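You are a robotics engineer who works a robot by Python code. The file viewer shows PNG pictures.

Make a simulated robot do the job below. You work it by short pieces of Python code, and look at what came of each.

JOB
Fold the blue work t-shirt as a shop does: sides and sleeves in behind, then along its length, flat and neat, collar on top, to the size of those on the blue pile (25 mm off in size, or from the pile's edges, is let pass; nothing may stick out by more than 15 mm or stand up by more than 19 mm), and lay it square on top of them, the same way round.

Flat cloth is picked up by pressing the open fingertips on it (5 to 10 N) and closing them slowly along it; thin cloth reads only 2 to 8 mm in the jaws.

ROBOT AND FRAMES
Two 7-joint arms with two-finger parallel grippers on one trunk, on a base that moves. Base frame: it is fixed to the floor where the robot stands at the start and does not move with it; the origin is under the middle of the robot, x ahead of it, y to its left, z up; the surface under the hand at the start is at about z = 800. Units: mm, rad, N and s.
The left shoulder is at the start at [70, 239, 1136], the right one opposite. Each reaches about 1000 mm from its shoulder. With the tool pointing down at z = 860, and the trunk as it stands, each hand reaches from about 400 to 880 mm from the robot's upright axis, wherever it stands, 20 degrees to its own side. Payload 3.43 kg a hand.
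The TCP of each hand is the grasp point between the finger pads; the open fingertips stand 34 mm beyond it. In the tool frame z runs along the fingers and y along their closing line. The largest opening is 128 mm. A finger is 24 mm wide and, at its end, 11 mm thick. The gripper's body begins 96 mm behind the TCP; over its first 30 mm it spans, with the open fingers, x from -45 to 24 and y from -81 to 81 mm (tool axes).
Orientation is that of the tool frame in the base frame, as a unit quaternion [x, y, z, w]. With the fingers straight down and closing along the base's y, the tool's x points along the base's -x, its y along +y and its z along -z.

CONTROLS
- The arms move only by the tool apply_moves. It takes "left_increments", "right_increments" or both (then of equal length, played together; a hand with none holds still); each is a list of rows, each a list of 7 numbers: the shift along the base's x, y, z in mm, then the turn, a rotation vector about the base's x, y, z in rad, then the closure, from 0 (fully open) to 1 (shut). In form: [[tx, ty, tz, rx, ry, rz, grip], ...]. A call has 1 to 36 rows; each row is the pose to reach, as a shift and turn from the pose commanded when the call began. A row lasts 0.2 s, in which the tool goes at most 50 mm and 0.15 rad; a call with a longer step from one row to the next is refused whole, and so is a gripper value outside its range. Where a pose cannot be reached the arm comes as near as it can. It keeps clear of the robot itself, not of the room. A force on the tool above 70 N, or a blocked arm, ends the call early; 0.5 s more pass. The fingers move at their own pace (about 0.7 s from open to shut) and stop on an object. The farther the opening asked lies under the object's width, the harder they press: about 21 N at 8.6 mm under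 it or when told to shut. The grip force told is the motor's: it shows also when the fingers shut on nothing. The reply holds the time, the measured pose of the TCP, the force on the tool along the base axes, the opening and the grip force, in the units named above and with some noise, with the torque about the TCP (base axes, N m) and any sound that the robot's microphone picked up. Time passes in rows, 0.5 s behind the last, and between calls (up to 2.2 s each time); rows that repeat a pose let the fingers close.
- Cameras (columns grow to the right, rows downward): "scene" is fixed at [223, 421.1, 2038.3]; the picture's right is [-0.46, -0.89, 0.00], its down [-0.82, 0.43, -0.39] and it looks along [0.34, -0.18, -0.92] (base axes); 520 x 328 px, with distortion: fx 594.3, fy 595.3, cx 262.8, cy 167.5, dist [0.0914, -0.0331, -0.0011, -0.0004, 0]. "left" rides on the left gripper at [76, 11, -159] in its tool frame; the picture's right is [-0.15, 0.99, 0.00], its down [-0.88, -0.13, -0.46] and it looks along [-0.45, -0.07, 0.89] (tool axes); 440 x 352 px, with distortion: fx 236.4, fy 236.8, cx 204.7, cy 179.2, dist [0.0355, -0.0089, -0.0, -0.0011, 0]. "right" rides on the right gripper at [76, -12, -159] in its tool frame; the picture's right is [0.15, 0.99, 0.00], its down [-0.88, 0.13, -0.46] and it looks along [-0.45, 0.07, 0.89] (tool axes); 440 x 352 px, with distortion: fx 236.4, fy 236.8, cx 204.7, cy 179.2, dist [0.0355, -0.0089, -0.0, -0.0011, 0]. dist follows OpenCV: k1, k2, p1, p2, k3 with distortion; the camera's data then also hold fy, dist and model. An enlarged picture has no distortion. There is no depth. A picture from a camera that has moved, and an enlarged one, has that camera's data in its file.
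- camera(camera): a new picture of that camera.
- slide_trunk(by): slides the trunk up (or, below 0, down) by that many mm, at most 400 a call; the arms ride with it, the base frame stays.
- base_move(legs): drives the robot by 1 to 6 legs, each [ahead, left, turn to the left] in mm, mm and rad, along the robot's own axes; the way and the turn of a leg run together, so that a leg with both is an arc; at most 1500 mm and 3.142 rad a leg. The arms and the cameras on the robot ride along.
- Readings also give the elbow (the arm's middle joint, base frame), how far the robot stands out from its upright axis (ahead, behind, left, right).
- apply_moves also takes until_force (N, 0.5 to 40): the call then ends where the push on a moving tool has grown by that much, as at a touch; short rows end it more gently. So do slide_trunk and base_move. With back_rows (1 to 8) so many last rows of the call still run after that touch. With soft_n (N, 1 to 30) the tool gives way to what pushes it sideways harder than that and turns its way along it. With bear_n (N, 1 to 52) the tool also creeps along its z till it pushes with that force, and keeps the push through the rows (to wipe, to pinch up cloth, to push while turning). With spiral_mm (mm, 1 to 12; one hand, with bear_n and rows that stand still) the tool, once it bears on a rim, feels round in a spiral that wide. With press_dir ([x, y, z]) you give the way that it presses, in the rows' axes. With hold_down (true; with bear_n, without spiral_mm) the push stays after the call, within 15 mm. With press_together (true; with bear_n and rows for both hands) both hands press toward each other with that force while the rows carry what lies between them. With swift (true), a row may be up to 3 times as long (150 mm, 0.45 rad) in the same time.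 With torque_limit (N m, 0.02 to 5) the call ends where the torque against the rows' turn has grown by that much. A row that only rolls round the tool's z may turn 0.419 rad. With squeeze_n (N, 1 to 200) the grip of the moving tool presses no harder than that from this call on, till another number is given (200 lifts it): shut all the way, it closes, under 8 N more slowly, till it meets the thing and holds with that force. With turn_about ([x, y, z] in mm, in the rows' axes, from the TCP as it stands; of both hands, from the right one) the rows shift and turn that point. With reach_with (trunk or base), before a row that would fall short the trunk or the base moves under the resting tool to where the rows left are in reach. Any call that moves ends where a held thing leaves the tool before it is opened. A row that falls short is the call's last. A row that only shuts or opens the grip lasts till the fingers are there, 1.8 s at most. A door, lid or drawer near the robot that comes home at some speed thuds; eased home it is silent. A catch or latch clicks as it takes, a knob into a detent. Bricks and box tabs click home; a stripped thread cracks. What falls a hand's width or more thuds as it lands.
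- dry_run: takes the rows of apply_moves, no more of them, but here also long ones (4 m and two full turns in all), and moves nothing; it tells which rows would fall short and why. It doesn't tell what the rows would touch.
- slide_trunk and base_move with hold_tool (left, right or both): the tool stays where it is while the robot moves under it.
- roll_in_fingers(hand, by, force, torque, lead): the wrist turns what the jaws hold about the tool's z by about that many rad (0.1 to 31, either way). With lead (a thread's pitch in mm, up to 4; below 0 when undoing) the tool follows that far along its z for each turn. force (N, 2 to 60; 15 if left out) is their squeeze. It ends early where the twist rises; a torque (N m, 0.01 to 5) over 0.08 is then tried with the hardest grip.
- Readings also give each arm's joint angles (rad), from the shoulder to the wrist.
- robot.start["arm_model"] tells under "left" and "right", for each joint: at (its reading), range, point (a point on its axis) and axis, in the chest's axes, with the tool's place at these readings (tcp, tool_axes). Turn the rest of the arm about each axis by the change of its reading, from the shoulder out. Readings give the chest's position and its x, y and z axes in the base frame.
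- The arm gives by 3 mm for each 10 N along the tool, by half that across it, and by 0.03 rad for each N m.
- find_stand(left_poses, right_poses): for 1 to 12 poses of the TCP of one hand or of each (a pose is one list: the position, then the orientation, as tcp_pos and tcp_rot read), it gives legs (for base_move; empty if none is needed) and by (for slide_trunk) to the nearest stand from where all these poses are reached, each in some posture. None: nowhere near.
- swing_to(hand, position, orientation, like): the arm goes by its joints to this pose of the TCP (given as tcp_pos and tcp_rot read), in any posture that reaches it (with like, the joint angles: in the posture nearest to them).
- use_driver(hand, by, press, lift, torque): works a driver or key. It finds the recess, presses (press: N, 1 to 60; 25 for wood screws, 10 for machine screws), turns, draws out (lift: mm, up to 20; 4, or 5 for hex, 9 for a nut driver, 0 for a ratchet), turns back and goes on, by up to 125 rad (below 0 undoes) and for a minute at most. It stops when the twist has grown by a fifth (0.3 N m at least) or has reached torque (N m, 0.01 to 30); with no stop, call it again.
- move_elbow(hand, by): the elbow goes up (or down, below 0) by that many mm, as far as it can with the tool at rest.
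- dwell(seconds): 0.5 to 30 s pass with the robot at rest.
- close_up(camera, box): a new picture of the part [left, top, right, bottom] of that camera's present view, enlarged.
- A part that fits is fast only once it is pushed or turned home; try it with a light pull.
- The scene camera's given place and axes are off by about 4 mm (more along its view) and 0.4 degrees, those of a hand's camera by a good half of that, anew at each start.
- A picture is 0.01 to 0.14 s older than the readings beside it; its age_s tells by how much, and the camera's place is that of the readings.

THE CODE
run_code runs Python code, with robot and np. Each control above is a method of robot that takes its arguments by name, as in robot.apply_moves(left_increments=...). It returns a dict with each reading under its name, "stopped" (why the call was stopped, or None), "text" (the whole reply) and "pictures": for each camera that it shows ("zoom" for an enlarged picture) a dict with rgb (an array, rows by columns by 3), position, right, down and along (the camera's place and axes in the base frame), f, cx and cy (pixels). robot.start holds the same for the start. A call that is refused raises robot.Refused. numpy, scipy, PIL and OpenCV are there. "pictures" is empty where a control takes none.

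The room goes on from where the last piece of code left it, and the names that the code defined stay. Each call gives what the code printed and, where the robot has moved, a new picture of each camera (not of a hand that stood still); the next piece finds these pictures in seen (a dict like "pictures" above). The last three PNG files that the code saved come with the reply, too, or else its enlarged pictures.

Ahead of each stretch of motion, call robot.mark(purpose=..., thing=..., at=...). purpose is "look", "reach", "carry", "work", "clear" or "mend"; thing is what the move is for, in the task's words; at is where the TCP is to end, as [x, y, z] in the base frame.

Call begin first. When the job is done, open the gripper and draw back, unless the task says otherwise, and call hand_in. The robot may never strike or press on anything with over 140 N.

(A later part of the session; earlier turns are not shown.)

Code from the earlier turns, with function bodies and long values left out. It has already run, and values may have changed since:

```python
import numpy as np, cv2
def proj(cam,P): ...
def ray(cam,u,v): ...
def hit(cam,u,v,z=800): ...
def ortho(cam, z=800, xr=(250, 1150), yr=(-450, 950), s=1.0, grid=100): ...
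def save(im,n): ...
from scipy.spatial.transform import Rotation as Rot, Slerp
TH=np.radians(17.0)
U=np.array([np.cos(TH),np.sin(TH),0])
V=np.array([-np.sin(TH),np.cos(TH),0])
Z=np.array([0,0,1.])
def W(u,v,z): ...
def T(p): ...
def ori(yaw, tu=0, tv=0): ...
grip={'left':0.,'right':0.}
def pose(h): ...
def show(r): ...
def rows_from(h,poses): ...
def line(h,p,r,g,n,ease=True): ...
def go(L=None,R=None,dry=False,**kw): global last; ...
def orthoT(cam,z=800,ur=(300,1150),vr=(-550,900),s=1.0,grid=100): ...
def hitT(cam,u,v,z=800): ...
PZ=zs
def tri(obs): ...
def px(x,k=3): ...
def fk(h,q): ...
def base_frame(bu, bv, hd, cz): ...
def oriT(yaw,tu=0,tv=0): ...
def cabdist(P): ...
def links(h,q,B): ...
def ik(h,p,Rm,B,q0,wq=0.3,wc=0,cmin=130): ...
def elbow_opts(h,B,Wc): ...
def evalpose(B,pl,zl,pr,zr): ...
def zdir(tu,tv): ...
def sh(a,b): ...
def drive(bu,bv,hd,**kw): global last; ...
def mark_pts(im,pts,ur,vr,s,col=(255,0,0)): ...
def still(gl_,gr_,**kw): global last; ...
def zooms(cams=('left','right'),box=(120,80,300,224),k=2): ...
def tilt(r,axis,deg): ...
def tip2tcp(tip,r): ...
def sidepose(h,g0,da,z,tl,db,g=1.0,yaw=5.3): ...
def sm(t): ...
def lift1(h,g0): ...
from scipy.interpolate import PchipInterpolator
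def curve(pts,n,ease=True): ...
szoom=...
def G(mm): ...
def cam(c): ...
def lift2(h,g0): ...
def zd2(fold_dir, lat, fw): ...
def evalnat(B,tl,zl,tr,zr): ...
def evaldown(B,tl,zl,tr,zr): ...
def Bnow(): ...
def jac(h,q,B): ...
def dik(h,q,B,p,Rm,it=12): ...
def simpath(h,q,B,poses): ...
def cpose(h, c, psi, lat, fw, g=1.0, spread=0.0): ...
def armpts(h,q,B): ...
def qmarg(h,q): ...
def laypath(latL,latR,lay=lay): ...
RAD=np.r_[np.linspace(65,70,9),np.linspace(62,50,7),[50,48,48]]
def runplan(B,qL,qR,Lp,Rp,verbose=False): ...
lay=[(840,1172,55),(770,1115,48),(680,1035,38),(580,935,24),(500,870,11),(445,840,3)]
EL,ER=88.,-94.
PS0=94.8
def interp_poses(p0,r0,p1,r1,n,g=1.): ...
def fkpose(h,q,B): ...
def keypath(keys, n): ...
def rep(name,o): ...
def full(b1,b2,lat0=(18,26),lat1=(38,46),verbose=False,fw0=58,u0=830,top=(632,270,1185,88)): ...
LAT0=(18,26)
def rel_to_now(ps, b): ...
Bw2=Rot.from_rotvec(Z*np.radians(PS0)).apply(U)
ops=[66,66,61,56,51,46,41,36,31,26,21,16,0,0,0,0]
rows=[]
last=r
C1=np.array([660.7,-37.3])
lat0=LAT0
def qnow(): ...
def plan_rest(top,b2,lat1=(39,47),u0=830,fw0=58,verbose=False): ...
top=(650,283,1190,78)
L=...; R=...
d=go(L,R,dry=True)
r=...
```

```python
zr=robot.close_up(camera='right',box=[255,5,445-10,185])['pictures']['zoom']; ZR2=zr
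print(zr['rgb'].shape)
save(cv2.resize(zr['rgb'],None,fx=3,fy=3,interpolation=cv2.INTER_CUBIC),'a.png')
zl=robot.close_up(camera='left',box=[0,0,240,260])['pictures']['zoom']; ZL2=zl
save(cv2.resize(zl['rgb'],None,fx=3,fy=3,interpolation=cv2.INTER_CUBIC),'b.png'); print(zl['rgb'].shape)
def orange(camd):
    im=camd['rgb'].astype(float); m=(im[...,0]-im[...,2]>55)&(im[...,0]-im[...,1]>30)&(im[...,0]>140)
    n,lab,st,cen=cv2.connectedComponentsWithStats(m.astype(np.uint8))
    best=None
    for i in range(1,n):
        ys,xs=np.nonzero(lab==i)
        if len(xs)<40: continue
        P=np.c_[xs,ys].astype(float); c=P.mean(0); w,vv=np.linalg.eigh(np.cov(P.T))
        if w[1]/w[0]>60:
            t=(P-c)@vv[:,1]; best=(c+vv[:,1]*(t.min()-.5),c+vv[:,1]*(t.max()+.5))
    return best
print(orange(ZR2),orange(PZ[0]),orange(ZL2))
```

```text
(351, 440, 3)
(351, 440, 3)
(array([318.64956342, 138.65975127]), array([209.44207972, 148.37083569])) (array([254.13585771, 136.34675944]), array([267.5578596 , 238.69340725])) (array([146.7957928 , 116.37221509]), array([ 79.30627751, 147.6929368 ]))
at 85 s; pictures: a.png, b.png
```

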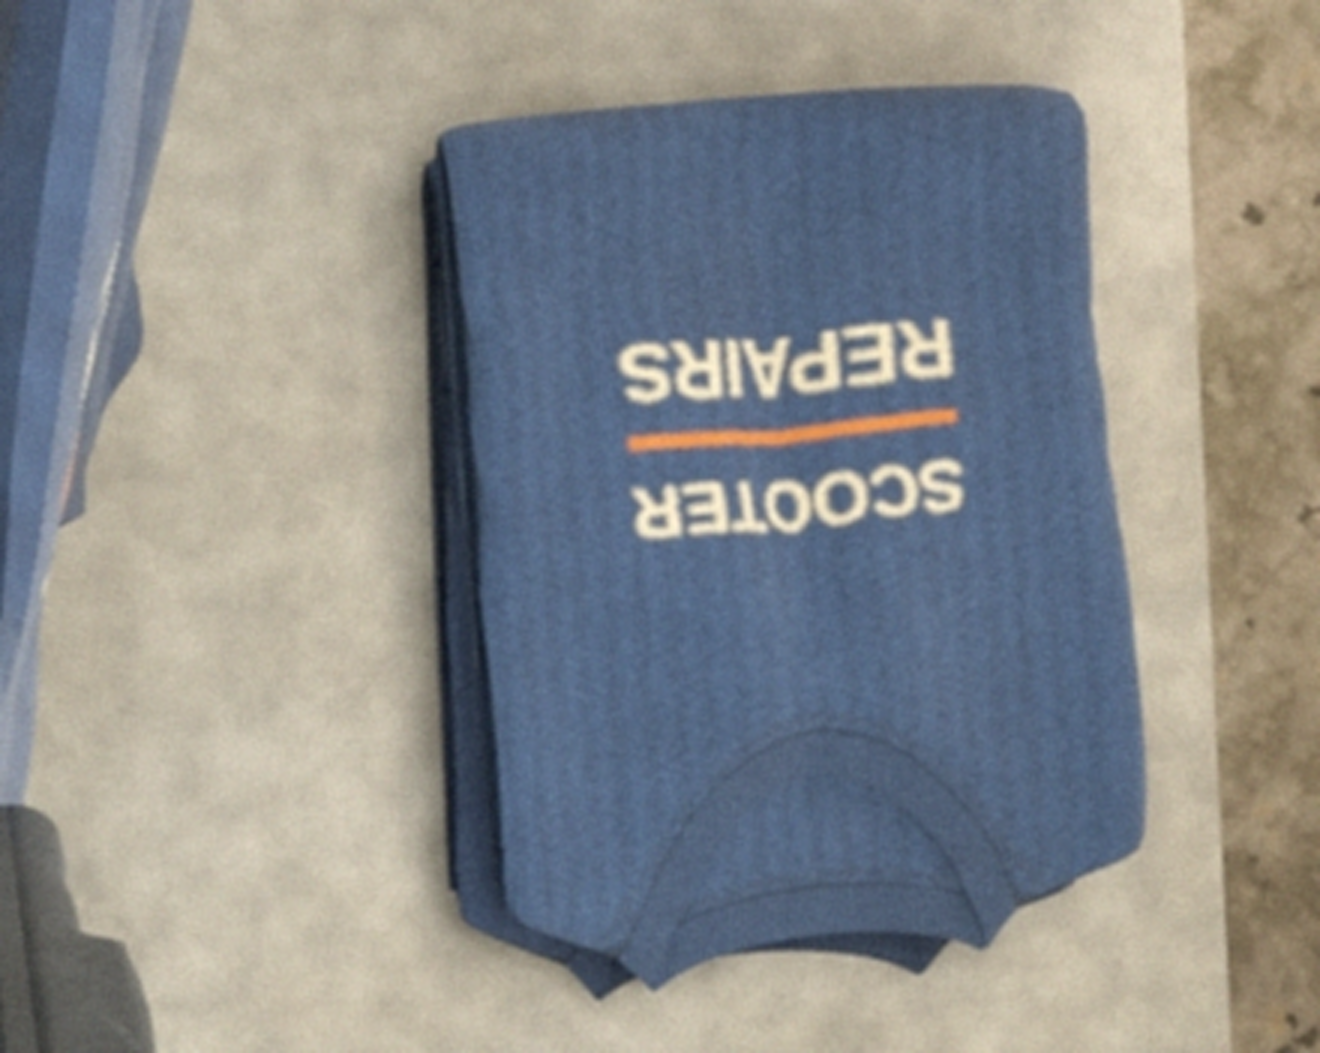

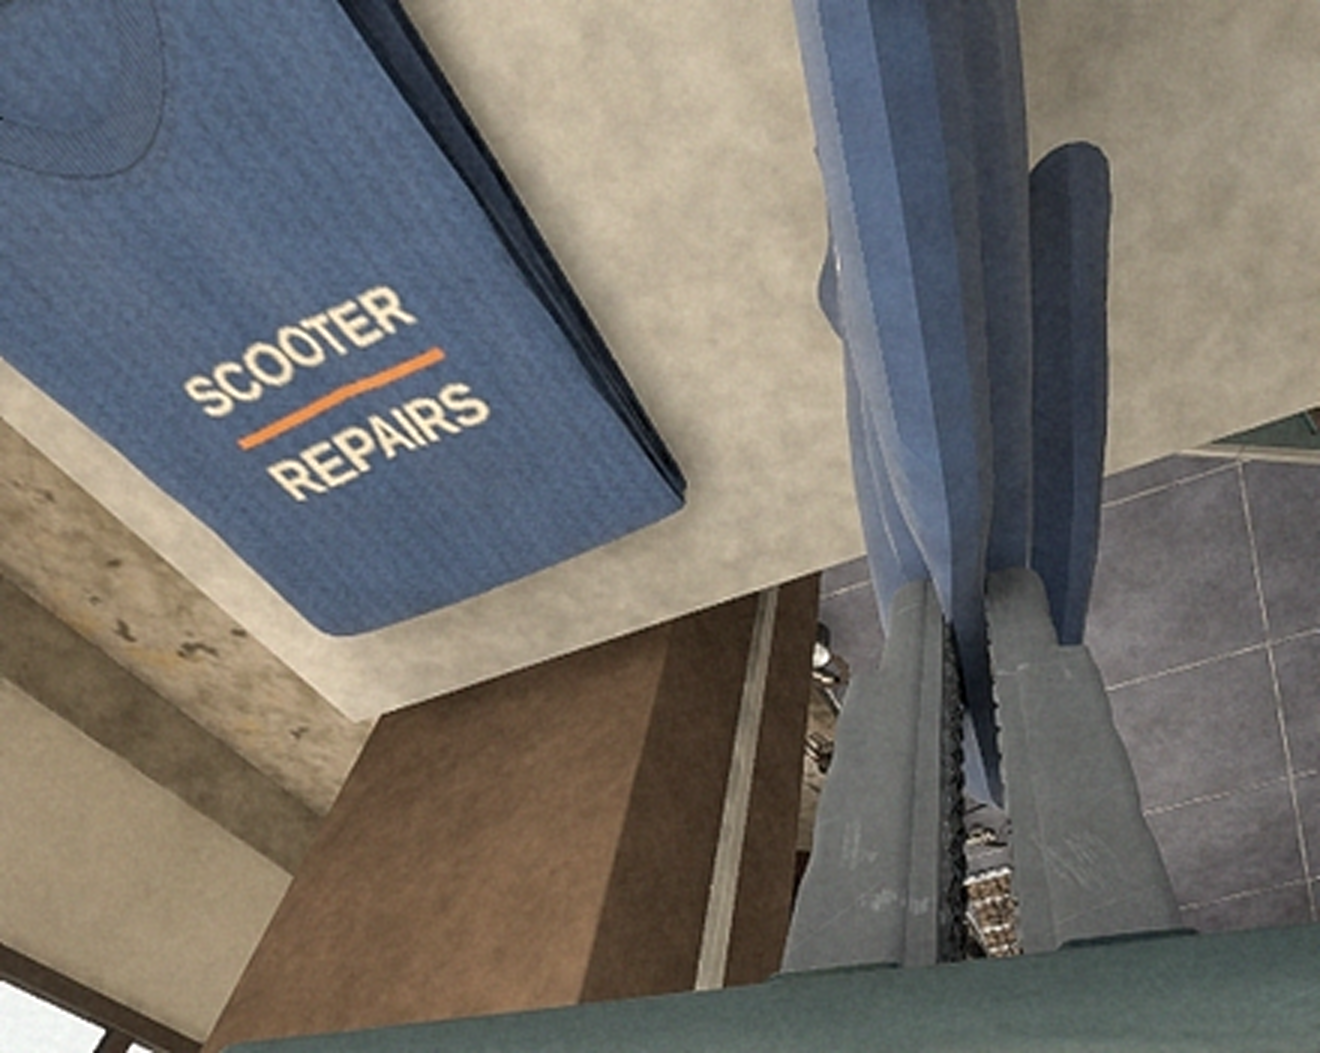

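```python
oR,oP,oL=orange(ZR2),orange(PZ[0]),orange(ZL2)
print('line right end',tri([(ZR2,*oR[1]),(PZ[0],*oP[0]),(ZL2,*oL[0])]))
print('line left end',tri([(ZR2,*oR[0]),(PZ[0],*oP[1]),(ZL2,*oL[1])]))
print('neck tip R top',tri([(ZR2,px(653),px(991)),(PZ[0],px(90),px(500))]))
print('neck tip L top',tri([(ZR2,px(986),px(949)),(PZ[0],px(270),px(790))]))
print('neck tip R low',tri([(ZR2,px(599),px(1000)),(PZ[0],px(70),px(430))]))
print('neck tip L low',tri([(ZR2,px(922),px(975)),(PZ[0],px(238),px(735))]))
print('fold corner R',tri([(ZR2,px(440),px(138)),(PZ[0],px(1214),px(104)),(ZL2,px(684),px(503))]))
for a,b in [(668,625),(582,995)]:
    o=T(ZL2['position']); d=T(ray(ZL2,px(a),px(b))); print('cab',(o+(274-o[0])/d[0]*d).round())
a=orthoT(ZR2,830,(350,850),(450,900),1.5,50); b=orthoT(PZ[0],830,(350,850),(450,900),1.5,50)
save(np.hstack([a,b]),'a.png')
```

```text
line right end (array([561.8, 576.5, 836.1]), [2.4, 2.5, 4.7])
line left end (array([558.7, 713. , 840.2]), [2.7, 2.3, 5.0])
neck tip R top (array([781.2, 580. , 824.6]), [0.6, 0.6])
neck tip L top (array([773.9, 723.7, 828.4]), [0.4, 0.4])
neck tip R low (array([784.3, 566.7, 805.6]), [0.8, 0.8])
neck tip L low (array([783.8, 710.5, 808.4]), [0.6, 0.6])
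fold corner R (array([430.9, 510.3, 827.8]), [1.7, 2.2, 3.8])
cab [274. 643. 701.]
cab [ 274.  635. 1048.]
at 85 s; pictures: a.png
```

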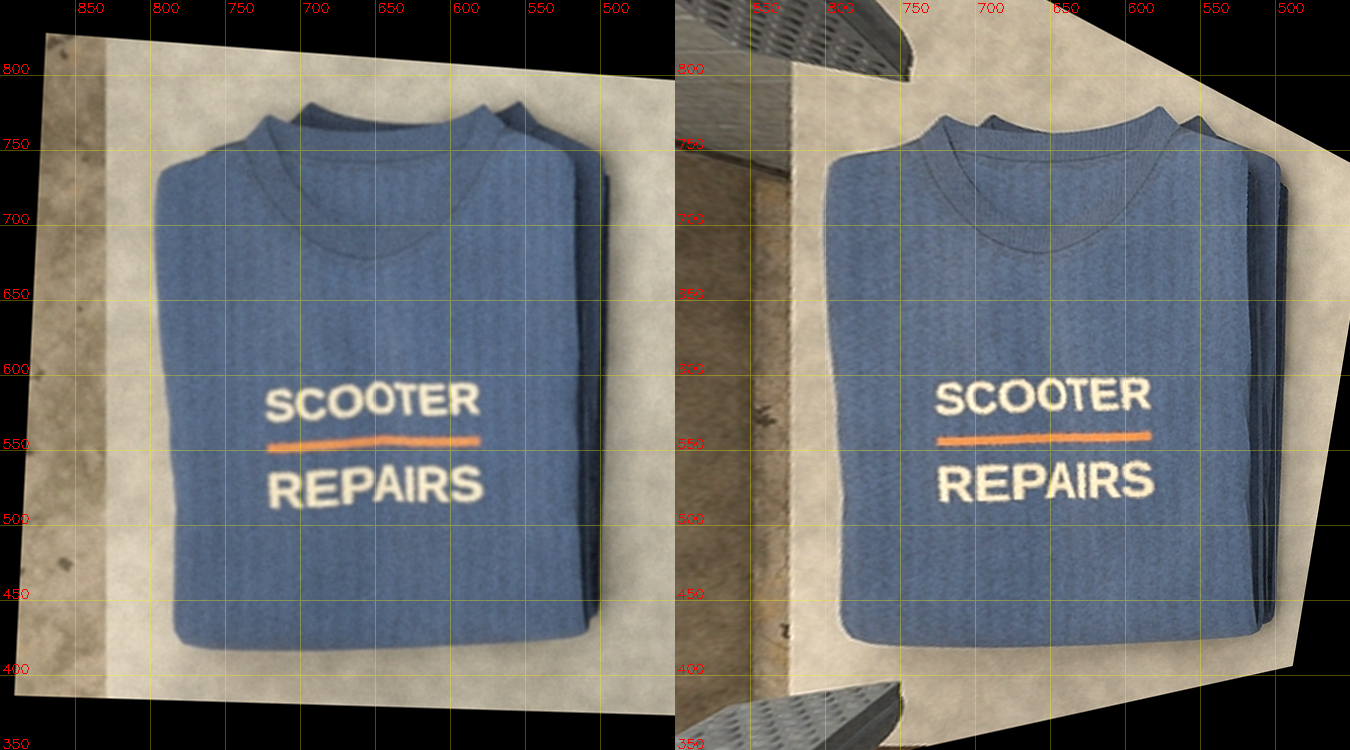

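```python
PV=644.; PH=1.0
def pc(u): return PV+(u-442)*np.tan(np.radians(PH))
def laykeys(u0,fw0,lat1=(38,46)):
    K=[(u0,1190,fw0),(u0-12,1160,fw0),(u0-42,1134,fw0-3),(770,1114,fw0-8),(720,1082,45),(640,1010,34),(560,935,21),(490,880,10),(442,853,3)]
    out=[]
    for u,z,fw in K:
        t=(u0-u)/(u0-442); out.append((u,pc(u),z,PH,lat0[0]+11+(lat1[0]-lat0[0]-11)*t,lat0[1]+11+(lat1[1]-lat0[1]-11)*t,fw))
    return out
def plan_rest(bm,b2,u0=845,fw0=60,lat1=(38,46),verbose=False):
    B=Bnow(); qL,qR=qnow()
    b0=np.array([B[0][0]-6,B[0][1]-2,np.degrees(np.arctan2(B[1][1,0],B[1][0,0]))]); cabs=[]
    for b in list(np.linspace(b0,bm,4))+list(np.linspace(bm,b2[:3],4))[1:]:
        Bt=base_frame(b[0]+5,b[1]+3,b[2],b2[3]); cabs.append(round((cabdist(armpts('left',qL,Bt)[0])-RAD).min()))
    c=Bt[1]@base_frame(0,0,b0[2],0)[1].T@(np.array(top[:3])-B[0])+Bt[0]; ps=top[3]+b2[2]-b0[2]
    print('drive cab',cabs,'after',c.round(),round(ps))
    ks=laykeys(u0,fw0,lat1)
    Lp,Rp=keypath([(*c,ps,*lat0,0),(700,520,1240,48,lat0[0]+5,lat0[1]+5,27),ks[0]],10)
    o,qL,qR=runplan(Bt,qL,qR,Lp,Rp,verbose); rep('carry',o); print('q4',qL[3].round(2),qR[3].round(2))
    Lp,Rp=keypath(ks,10); o,qL,qR=runplan(Bt,qL,qR,Lp,Rp,verbose); rep('lay',o)
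for b2 in [(190,-100,43,1400),(190,-105,42,1390),(195,-110,42,1410),(195,-100,42,1420)]:
    print(b2); plan_rest((188,-95,29),b2)
```

```text
(190, -100, 43, 1400)
drive cab [105, 90, 79, 76, 60, 57, 58] after [ 494.  380. 1270.] 101
carry    cab   64 arms   80 qmL 0.23 qmR 0.21 err 0.2
q4 0.66 1.16
lay      cab   38 arms   65 qmL 0.20 qmR 0.06 err 0.2
(190, -105, 42, 1390)
drive cab [105, 90, 79, 76, 63, 61, 63] after [ 502.  370. 1260.] 100
carry    cab   69 arms   80 qmL 0.22 qmR 0.26 err 0.2
q4 0.69 1.12
lay      cab   38 arms   65 qmL 0.21 qmR 0.10 err 0.1
(195, -110, 42, 1410)
drive cab [105, 90, 79, 76, 64, 64, 68] after [ 507.  365. 1280.] 100
carry    cab   73 arms   80 qmL 0.24 qmR 0.22 err 0.2
q4 0.66 1.08
lay      cab   44 arms   65 qmL 0.21 qmR 0.09 err 0.1
(195, -100, 42, 1420)
drive cab [105, 90, 79, 76, 61, 58, 58] after [ 507.  375. 1290.] 100
carry    cab   63 arms   80 qmL 0.25 qmR 0.17 err 0.2
q4 0.72 1.13
lay      cab   39 arms   65 qmL 0.19 qmR 0.04 err 0.1
at 85 s; pictures: none, as the robot has not moved
```

```python
b2=(195,-112,43,1410); bm=(188,-95,29)
plan_rest(bm,b2)
def legs_to(bs):
    x,y,h=last['robot x, y, heading']; out=[]
    for b in bs:
        tg=W(b[0],b[1],0)[:2]; dth=TH+np.radians(b[2])-h; d=tg-np.array([x,y]); a=h+dth/2; k=np.sinc(dth/2/np.pi)
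        out.append([float((d[0]*np.cos(a)+d[1]*np.sin(a))/k),float((-d[0]*np.sin(a)+d[1]*np.cos(a))/k),float(dth)]); x,y=tg; h+=dth
    return out
robot.mark(purpose='carry',thing='blue work t-shirt to the blue pile',at=cpose('left',(442,PV,853),PH,38,3)[0].tolist())
r=robot.base_move(legs=legs_to([bm,b2])); last=r; show(r)
b=r['robot x, y, heading']; print(T([b[0],b[1],0]).round(1),np.degrees(b[2]-TH).round(1))
if not r['stopped']:
    r=robot.slide_trunk(by=float(b2[3]-last['chest position'][2])); last=r; show(r)
```

```text
drive cab [105, 90, 79, 76, 64, 65, 70] after [ 499.  368. 1280.] 101
carry    cab   75 arms   80 qmL 0.24 qmR 0.21 err 0.2
q4 0.6 1.1
lay      cab   48 arms   65 qmL 0.21 qmR 0.08 err 0.2
left uvz [ 419.8  350.9 1218. ] F [ 0.4  0.6 -1.4] open 7.0 gf 17.5 elbow [ 181.  492. 1483.] q [ 2.05  0.6  -1.87  1.94 -1.01  1.67  0.69]
right uvz [ 603.1  385.9 1216.8] F [-0.4 -0.9 -0.8] open 7.7 gf 19.5 elbow [ 700.   64. 1400.] q [ 1.76  0.01 -1.62  0.92 -0.94  1.69 -1.62]
t 87.2 stopped None base [224.3, -54.1, 1.05] chest z 1319.2
[ 198.7 -117.3    0. ] 43.2
left uvz [ 421.2  350.9 1308.1] F [ 0.4  1.3 -1.6] open 7.0 gf 17.6 elbow [ 181.  492. 1574.] q [ 2.05  0.6  -1.87  1.94 -1.01  1.67  0.69]
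right uvz [ 603.9  385.8 1306.7] F [-0.5 -0.5 -1.2] open 7.7 gf 19.3 elbow [ 700.   63. 1490.] q [ 1.76  0.01 -1.61  0.93 -0.94  1.69 -1.62]
t 89.4 stopped None base [224.4, -54.1, 1.05] chest z 1409.7
at 90 s; pictures: scene, right, left
```

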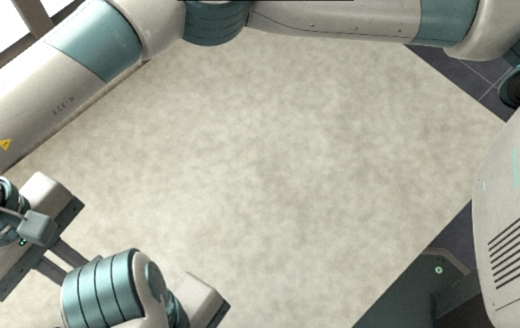

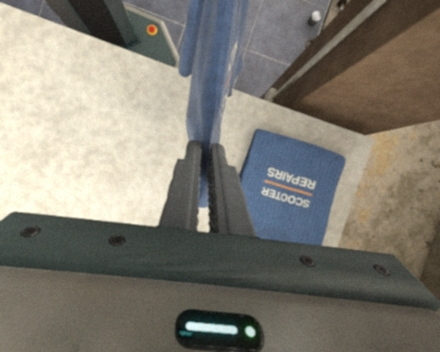

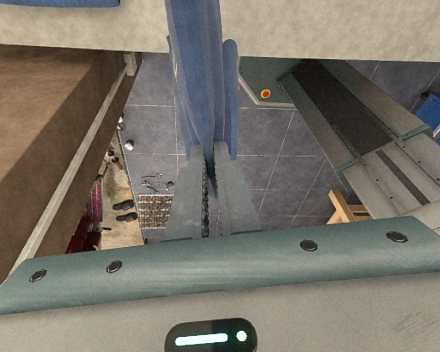

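```python
def cur_c():
    tl=T(pose('left')[0]+34*pose('left')[1].apply([0,0,1])); tr=T(pose('right')[0]+34*pose('right')[1].apply([0,0,1]))
    e=(tl-tr); D=np.linalg.norm(e); e/=D
    return tr+e*(-ER)*D/(EL-ER),np.degrees(np.arctan2(-e[0],e[1])),D
c,ps,D=cur_c(); print(c,ps,D)
ks=laykeys(845,60)
L,R=keypath([(*c,ps,*lat0,0),(700,520,1245,48,lat0[0]+5,lat0[1]+5,27),ks[0]],32)
qL,qR=qnow(); o,qL,qR=runplan(Bnow(),qL,qR,L,R); rep('carry',o); print(qL.round(2),qR.round(2))
L2,R2=keypath(ks,26); o,qL,qR=runplan(Bnow(),qL,qR,L2,R2); rep('lay',o); print(qL.round(2),qR.round(2))
d=go(L[1::2]+L2[1::2],R[1::2]+R2[1::2],dry=True)
if 'every row' in d['text']:
    robot.mark(purpose='carry',thing='blue work t-shirt to the blue pile',at=L[-1][0].tolist())
    r=go(L,R)
    zooms(box=(20,0,380,288),k=2)
```

```text
[ 497.12421425  365.38801861 1275.94100663] 100.729120489175 181.69969629476236
carry    cab   71 arms   80 qmL 0.23 qmR 0.21 err 0.2
[ 1.55  0.22 -2.01  0.6  -1.89  0.25 -1.1 ] [ 1.6  -0.01 -1.99  1.09 -2.65  0.99  0.5 ]
lay      cab   48 arms   65 qmL 0.22 qmR 0.08 err 0.2
[ 1.39  0.55 -2.34  1.21 -2.34  0.84 -0.94] [ 0.98 -0.22 -1.81  1.01 -2.78  0.63  1.01]
every row is in reach
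left uvz [ 820.5  724.  1204.8] F [-0.9  0.4  2.5] open 6.8 gf 16.8 elbow [ 348.  445. 1388.] q [ 1.55  0.23 -1.98  0.62 -1.96  0.26 -1.06]
right uvz [ 824.7  533.3 1204.4] F [1.8 2.1 1.7] open 7.5 gf 18.6 elbow [ 711.   64. 1407.] q [ 1.59  0.02 -1.95  1.13 -2.68  1.01  0.48]
t 98.7 stopped None base [224.4, -54.1, 1.05] chest z 1411.0
at 100 s; pictures: scene, right, left, z_left.png, z_right.png
```

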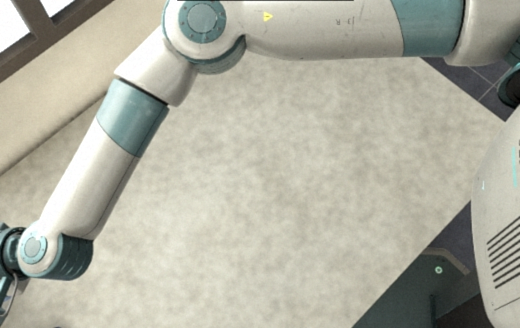

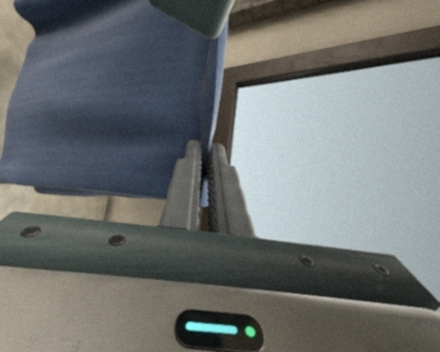

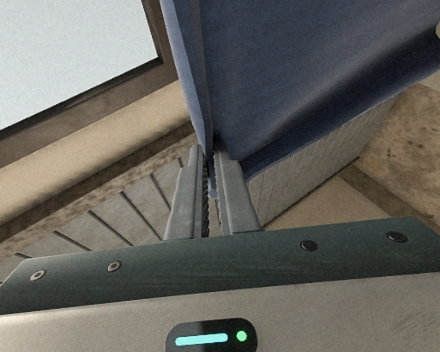

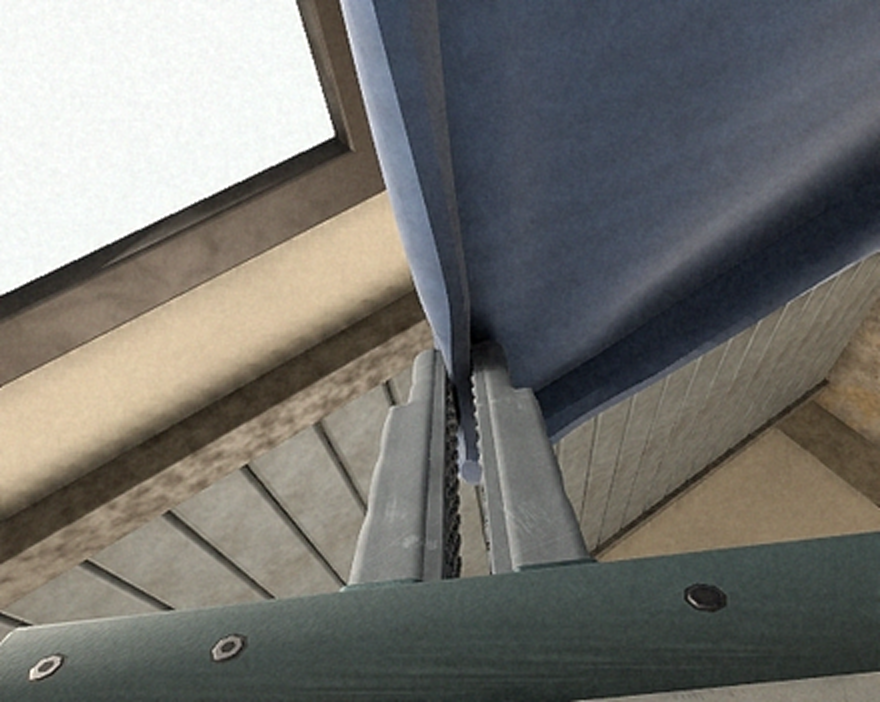

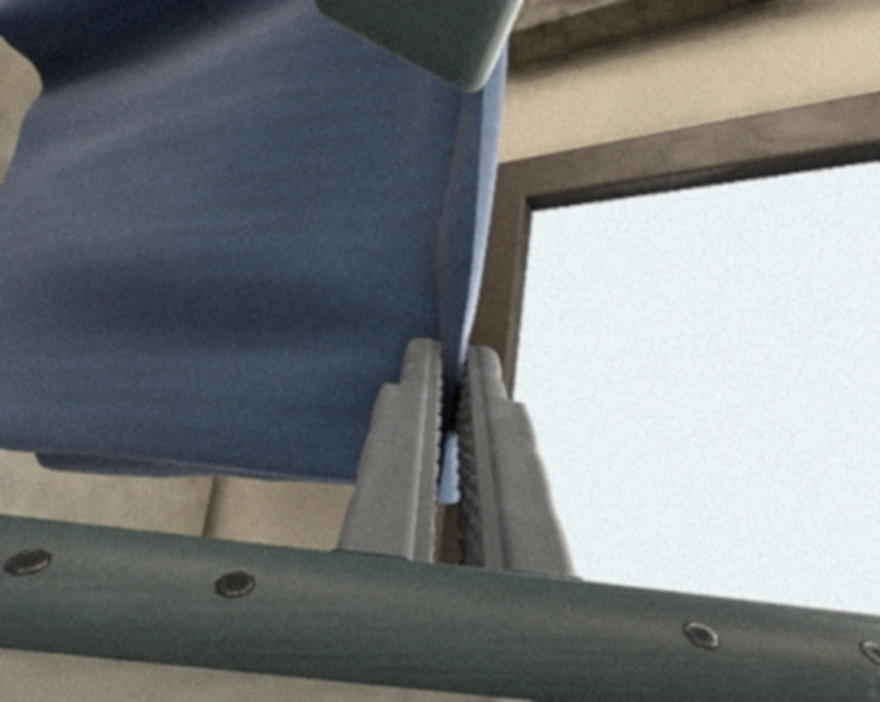

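```python
L2,R2=keypath(ks,28)
n1=20
print([T(p[0]).round() for p in L2[n1-1:n1]])
robot.mark(purpose='carry',thing='blue work t-shirt onto the blue pile',at=L2[-1][0].tolist())
r=go(L2[:n1],R2[:n1]); print(cur_c())
cl,cr=cam('left'),cam('right')
save(cv2.resize(cl['rgb'],None,fx=2.5,fy=2.5,interpolation=cv2.INTER_CUBIC),'a.png'); save(cv2.resize(cr['rgb'],None,fx=2.5,fy=2.5,interpolation=cv2.INTER_CUBIC),'b.png')
save(np.hstack([orthoT(cl,838,(350,850),(450,900),1.5,50),orthoT(cr,838,(350,850),(450,900),1.5,50)]),'c.png')
```

```text
[array([536., 714., 949.])]
left uvz [534.4 710.2 951. ] F [ 1.9 -0.4  1.8] open 6.6 gf 16.4 elbow [ 208.  512. 1340.] q [ 1.43  0.58 -2.15  1.25 -2.4   0.78 -0.88]
right uvz [539.4 528.2 945.8] F [ 1.6 -0.6  0. ] open 7.0 gf 18.4 elbow [ 629.   82. 1234.] q [ 1.16 -0.13 -1.84  1.16 -2.74  0.86  0.91]
t 106.9 stopped None base [224.4, -54.1, 1.05] chest z 1409.6
(array([545.02248959, 643.84564012, 923.70655414]), np.float64(1.3452721807114727), np.float64(178.54503751795275))
at 107 s; pictures: scene, right, left, a.png, b.png, c.png
```

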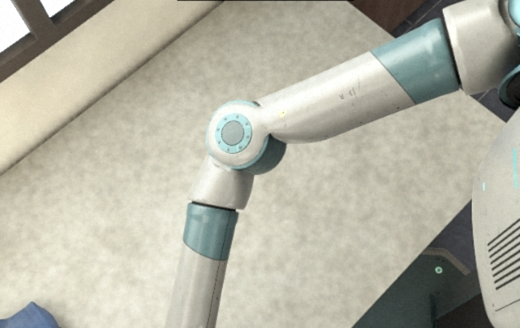

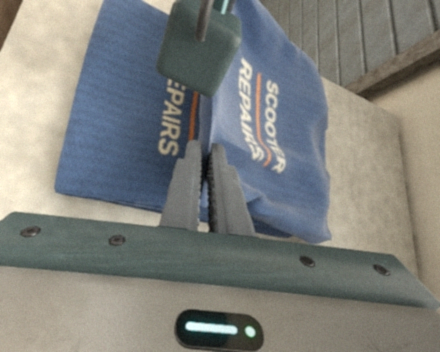

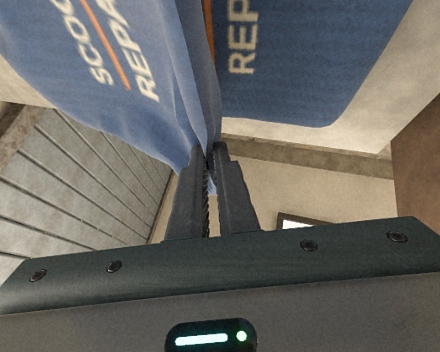

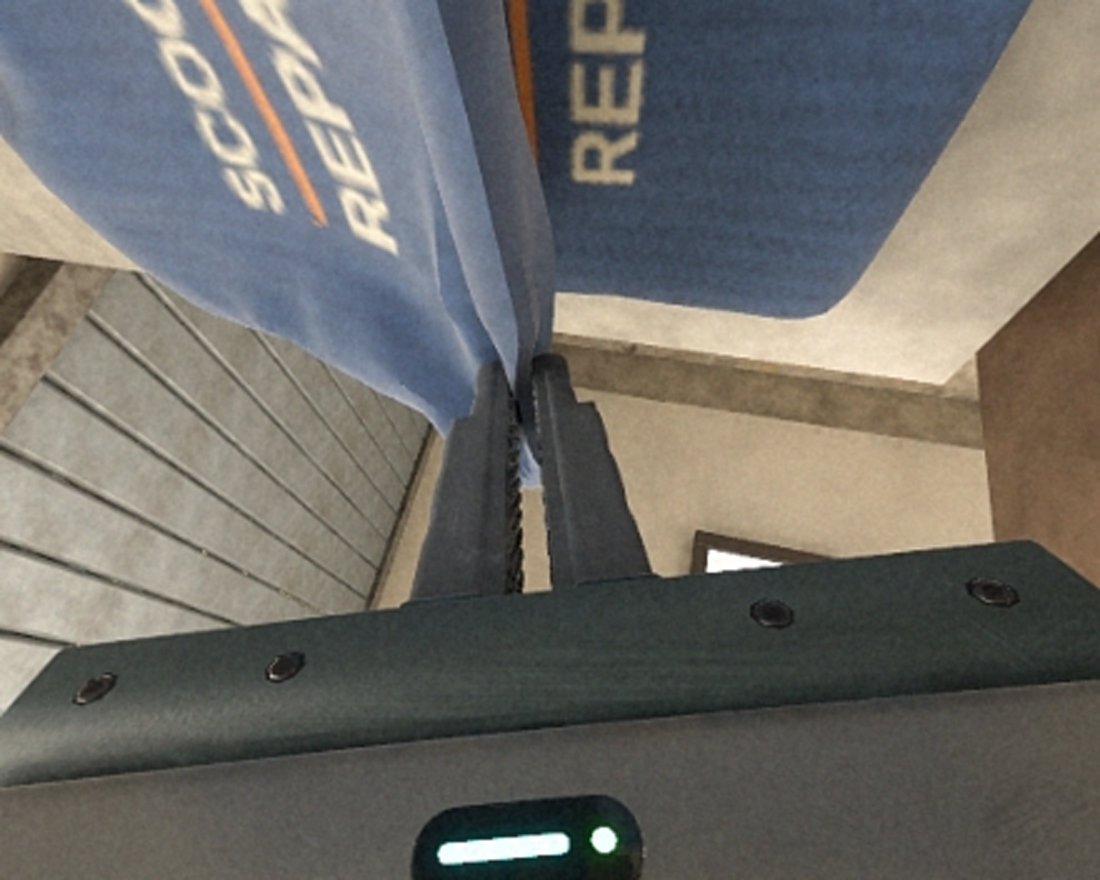

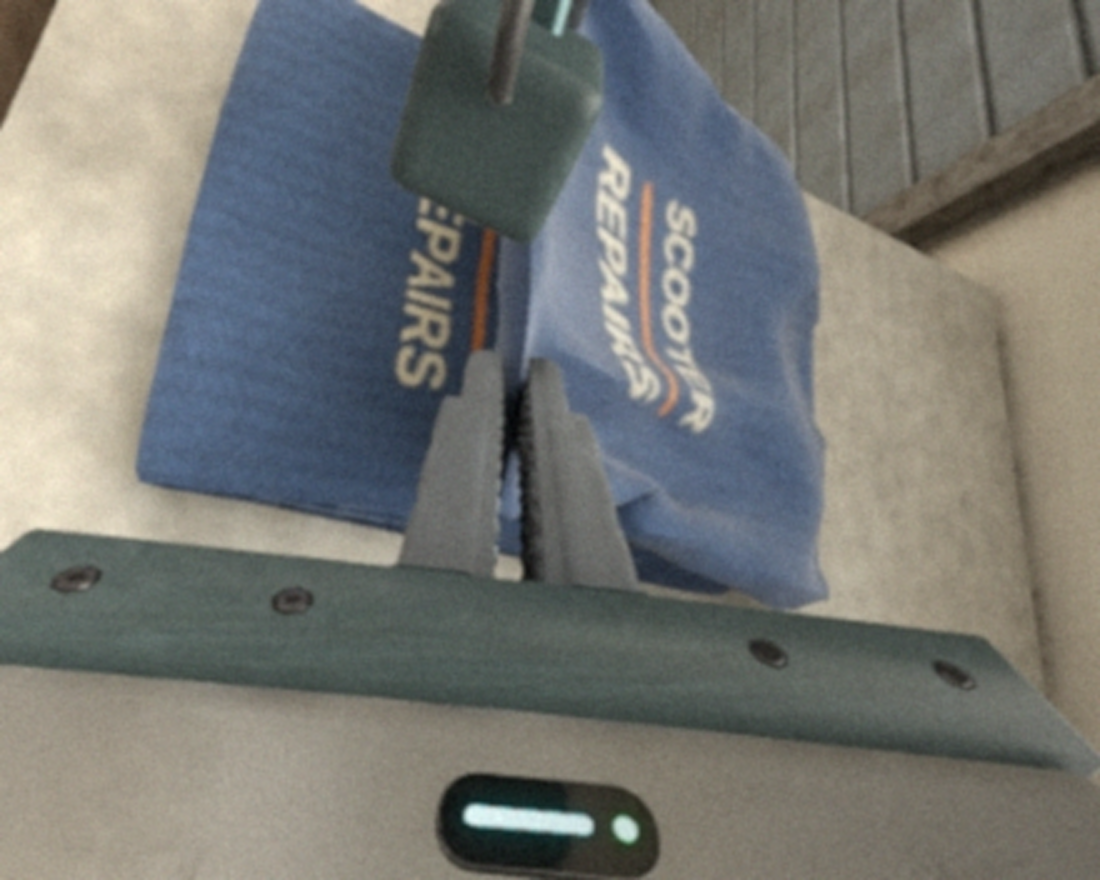

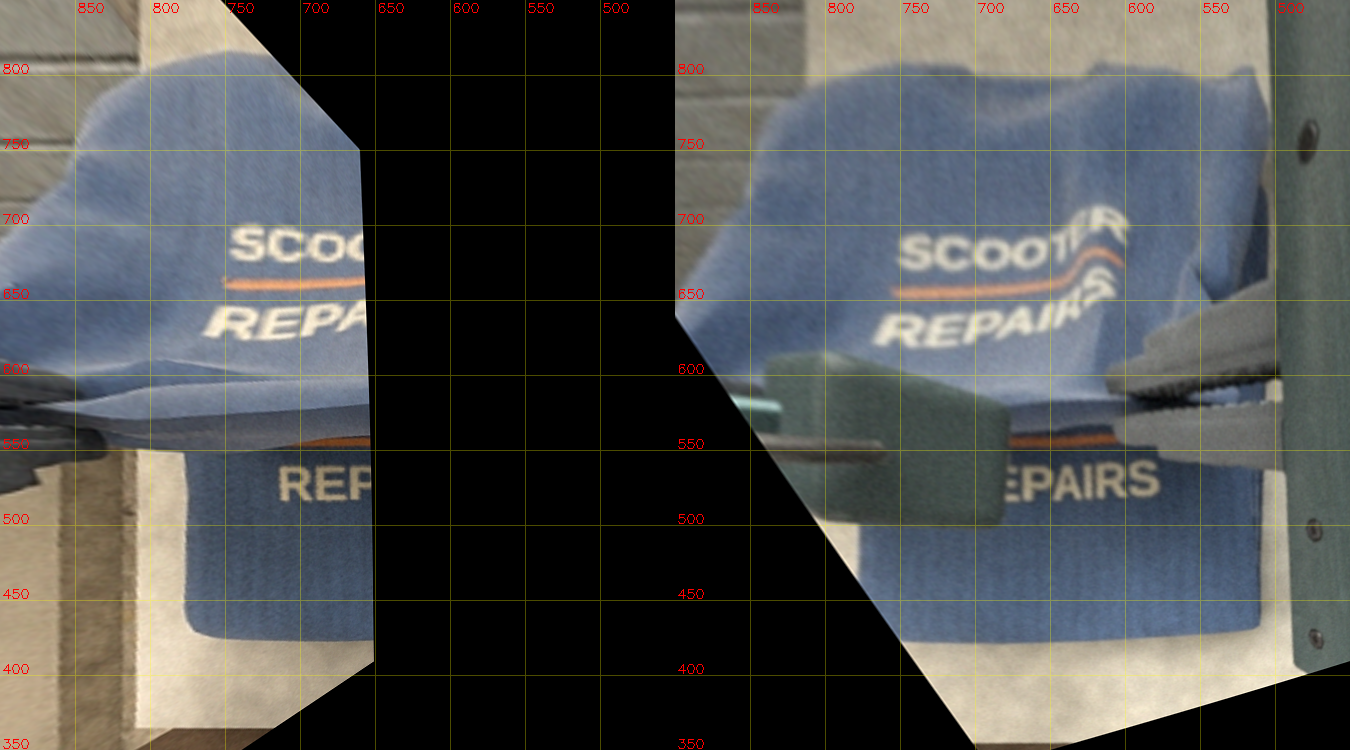

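```python
c,ps,D=cur_c()
latLn=np.degrees(np.arcsin(T(pose('left')[1].apply([0,0,1]))[1])); latRn=np.degrees(np.arcsin(T(pose('right')[1].apply([0,0,1]))[1])); print(latLn,latRn)
K=np.array([(545,644.5,923,PH,36,43.5,19,-1.5),(495,644.5,884,PH,37,42.5,10,1.5),(462,644.5,864,PH,37.5,42,5,3),(443,644.5,854,PH,38,42,3,3)])
f=PchipInterpolator([0,.5,.83,1],K); S=[f(sm(i/10)) for i in range(1,11)]
L=[cpose('left',s[:3],s[3],s[4],s[6],1.,s[7]) for s in S]; R=[cpose('right',s[:3],s[3],s[5],s[6],1.,s[7]) for s in S]
qL,qR=qnow(); o,qL,qR=runplan(Bnow(),qL,qR,L,R); rep('lay',o); print(qL.round(2),qR.round(2))
d=go(L,R,dry=True)
if 'every row' in d['text'] and o[:,0].min()>30:
    r=go(L,R); print(cur_c())
    cl,cr=cam('left'),cam('right')
    save(cv2.resize(cl['rgb'],None,fx=2.5,fy=2.5,interpolation=cv2.INTER_CUBIC),'a.png'); save(cv2.resize(cr['rgb'],None,fx=2.5,fy=2.5,interpolation=cv2.INTER_CUBIC),'b.png')
    save(np.hstack([orthoT(cl,850,(350,850),(450,900),1.5,50),orthoT(cr,850,(350,850),(450,900),1.5,50)]),'c.png')
```

```text
35.93260808223872 43.69512621594022
lay      cab   46 arms   61 qmL 0.30 qmR 0.14 err 0.2
[ 1.36  0.57 -2.27  1.2  -2.35  0.87 -0.99] [ 1.01 -0.23 -1.81  1.   -2.64  0.68  0.92]
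every row is in reach
left uvz [442.9 713.5 885.1] F [ 7.7 -1.9  9.7] open 7.5 gf 18.2 elbow [ 191.  509. 1305.] q [ 1.33  0.6  -2.18  1.22 -2.4   0.91 -1.02]
right uvz [446.8 525.1 882.9] F [4.7 1.2 6. ] open 7.7 gf 19.8 elbow [ 577.   82. 1185.] q [ 1.01 -0.22 -1.79  1.02 -2.67  0.7   0.91]
t 109.4 stopped None base [224.5, -54.1, 1.05] chest z 1409.9
(array([446.06115272, 644.35261462, 858.12984178]), np.float64(1.160686318341954), np.float64(186.59391640189128))
at 111 s; pictures: scene, right, left, a.png, b.png, c.png
```

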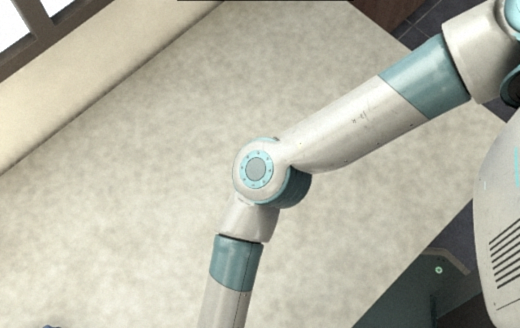

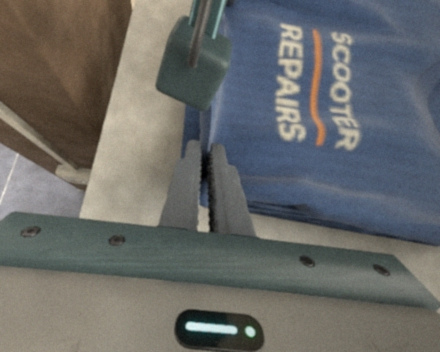

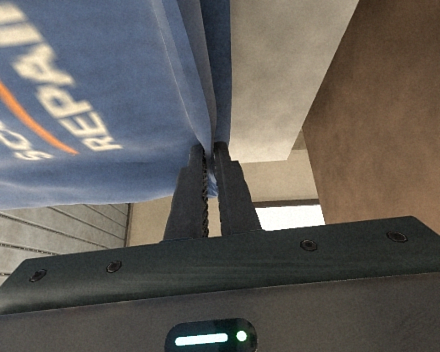

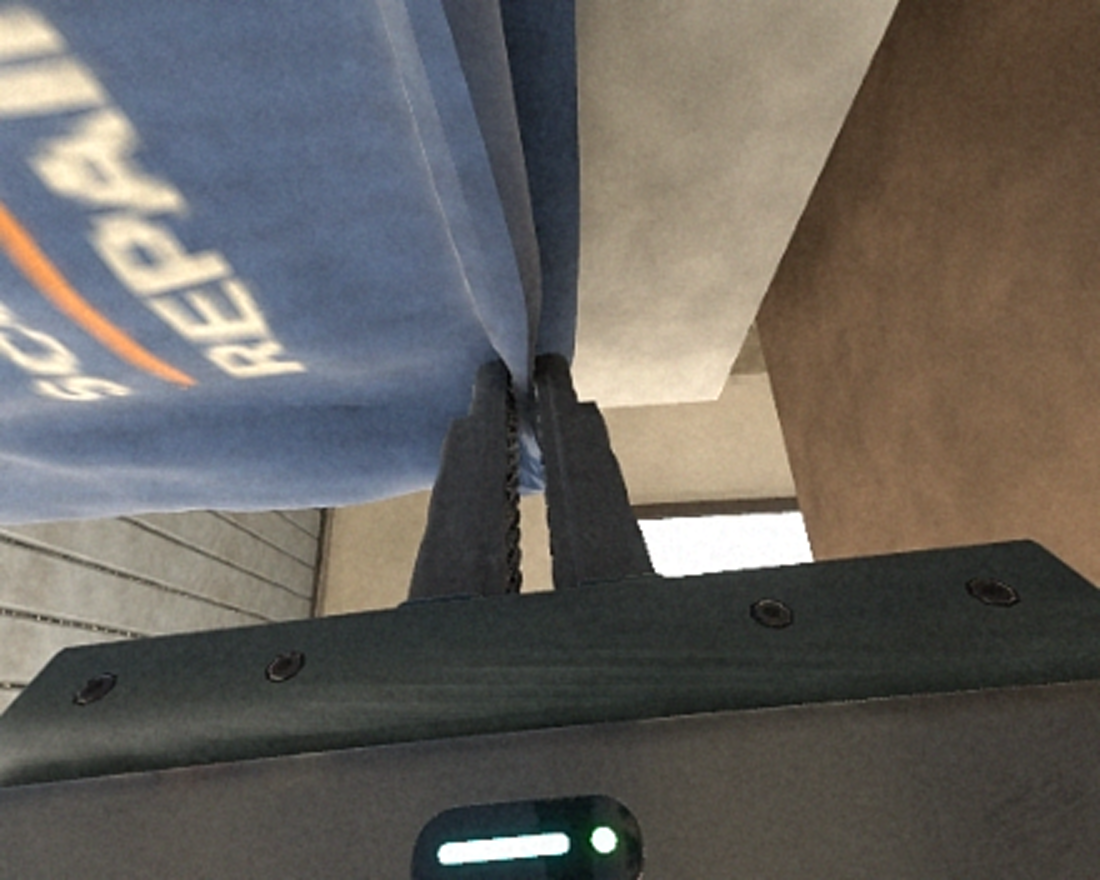

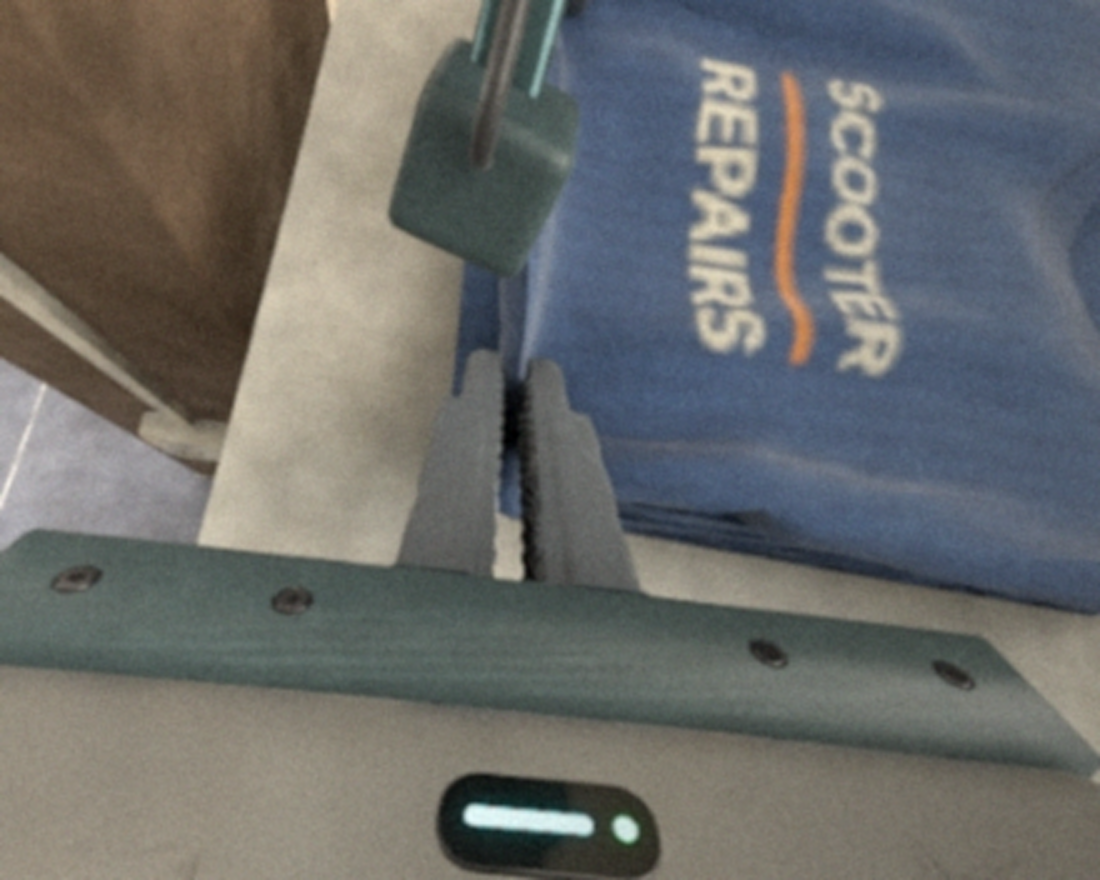

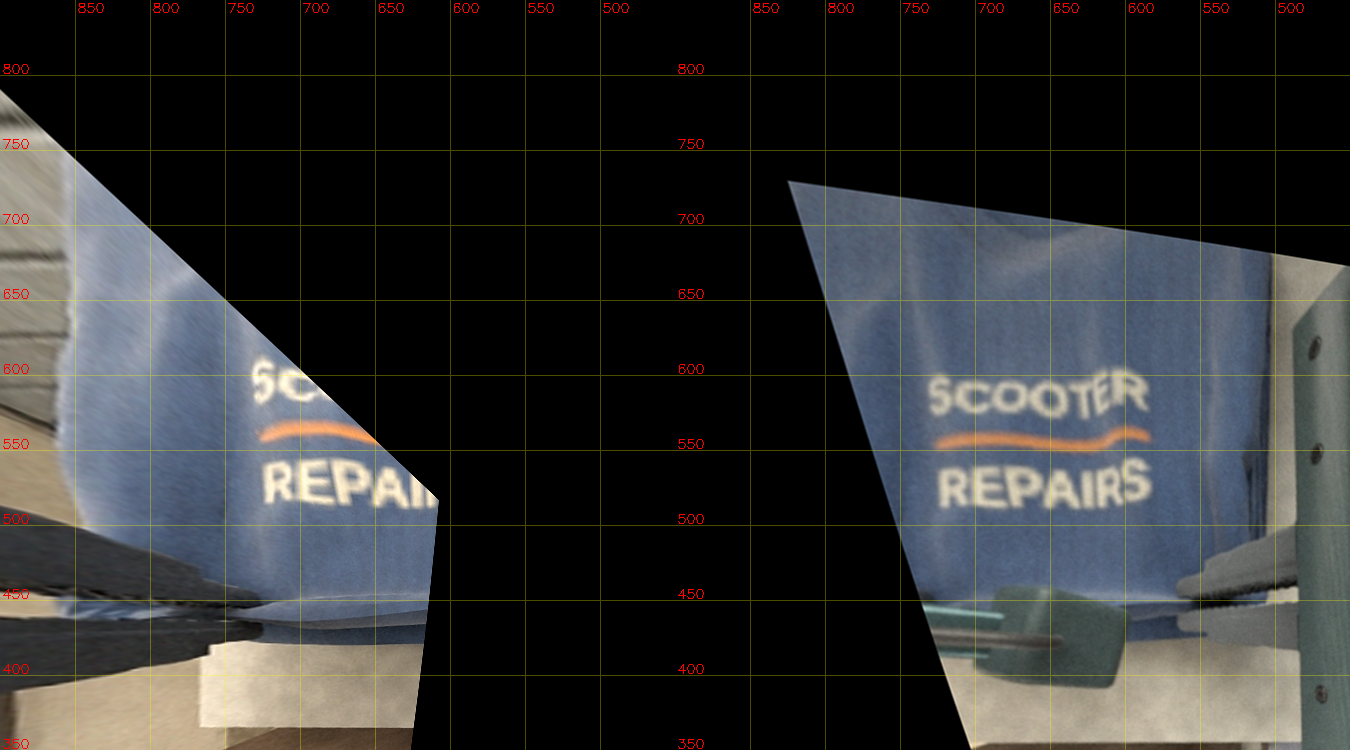

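```python
seq=[(444,862,2,1.),(439,865,0,G(24)),(431,867,-3,G(42)),(426,871,-5,G(46)),(420,884,-7,G(46)),(419,906,-7,G(46)),(428,932,-5,G(46))]
L=[cpose('left',(u,644.5,z),PH,38,fw,g,3) for u,z,fw,g in seq]; R=[cpose('right',(u,644.5,z),PH,42,fw,g,3) for u,z,fw,g in seq]
def tippose(h,tip,lat,fw=0,psi=0,g=1.):
    sg=1 if h=='left' else -1
    r=Rot.from_rotvec(Z*np.radians(psi))*Rot.from_rotvec(-V*np.radians(fw))*Rot.from_rotvec(U*np.radians(lat))*ori(90*sg)
    return (tip2tcp(W(*tip),r),r,g)
pl=tippose('left',(510,570,1040),30,5,0,G(46)); pr=tippose('right',(740,450,1050),40,0,0,G(46))
L+=interp_poses(L[-1][0],L[-1][1],pl[0],pl[1],11,G(46)); R+=interp_poses(R[-1][0],R[-1][1],pr[0],pr[1],11,G(46))
qL,qR=qnow(); o,qL,qR=runplan(Bnow(),qL,qR,L,R); rep('clear',o); print(o[:,0].round(),qL.round(2),qR.round(2))
d=go(L,R,dry=True)
if 'every row' in d['text'] and o[:,0].min()>30:
    robot.mark(purpose='clear',thing='blue work t-shirt on the pile',at=L[-1][0].tolist())
    r=go(L,R)
    cl,cr=cam('left'),cam('right')
    save(cv2.resize(cl['rgb'],None,fx=2.5,fy=2.5,interpolation=cv2.INTER_CUBIC),'a.png'); save(cv2.resize(cr['rgb'],None,fx=2.5,fy=2.5,interpolation=cv2.INTER_CUBIC),'b.png')
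    save(np.hstack([orthoT(cl,855,(350,850),(450,900),1.5,50),orthoT(cr,855,(350,850),(450,900),1.5,50)]),'c.png')
```

```text
clear    cab   39 arms   59 qmL 0.34 qmR 0.18 err 0.2
[46. 47. 48. 49. 47. 43. 39. 42. 43. 42. 41. 41. 41. 41. 42. 43. 44. 44.] [ 1.66  0.62 -2.08  1.78 -2.13  1.29 -0.95] [ 1.42  0.34 -1.74  1.38 -1.94  0.66  0.4 ]
every row is in reach
left uvz [ 504.8  553.7 1065.5] F [1.5 1.1 0.9] open 46.2 gf 0.1 elbow [ 194.  522. 1417.] q [ 1.62  0.63 -2.04  1.78 -2.15  1.33 -0.96]
right uvz [ 737.7  428.1 1073.2] F [ 0.4 -0.7 -0.4] open 46.2 gf 0.1 elbow [ 788.  -50. 1348.] q [ 1.42  0.35 -1.76  1.4  -1.94  0.64  0.42]
t 118.6 stopped None base [224.4, -54.1, 1.05] chest z 1414.8
at 119 s; pictures: scene, right, left, a.png, b.png, c.png
```

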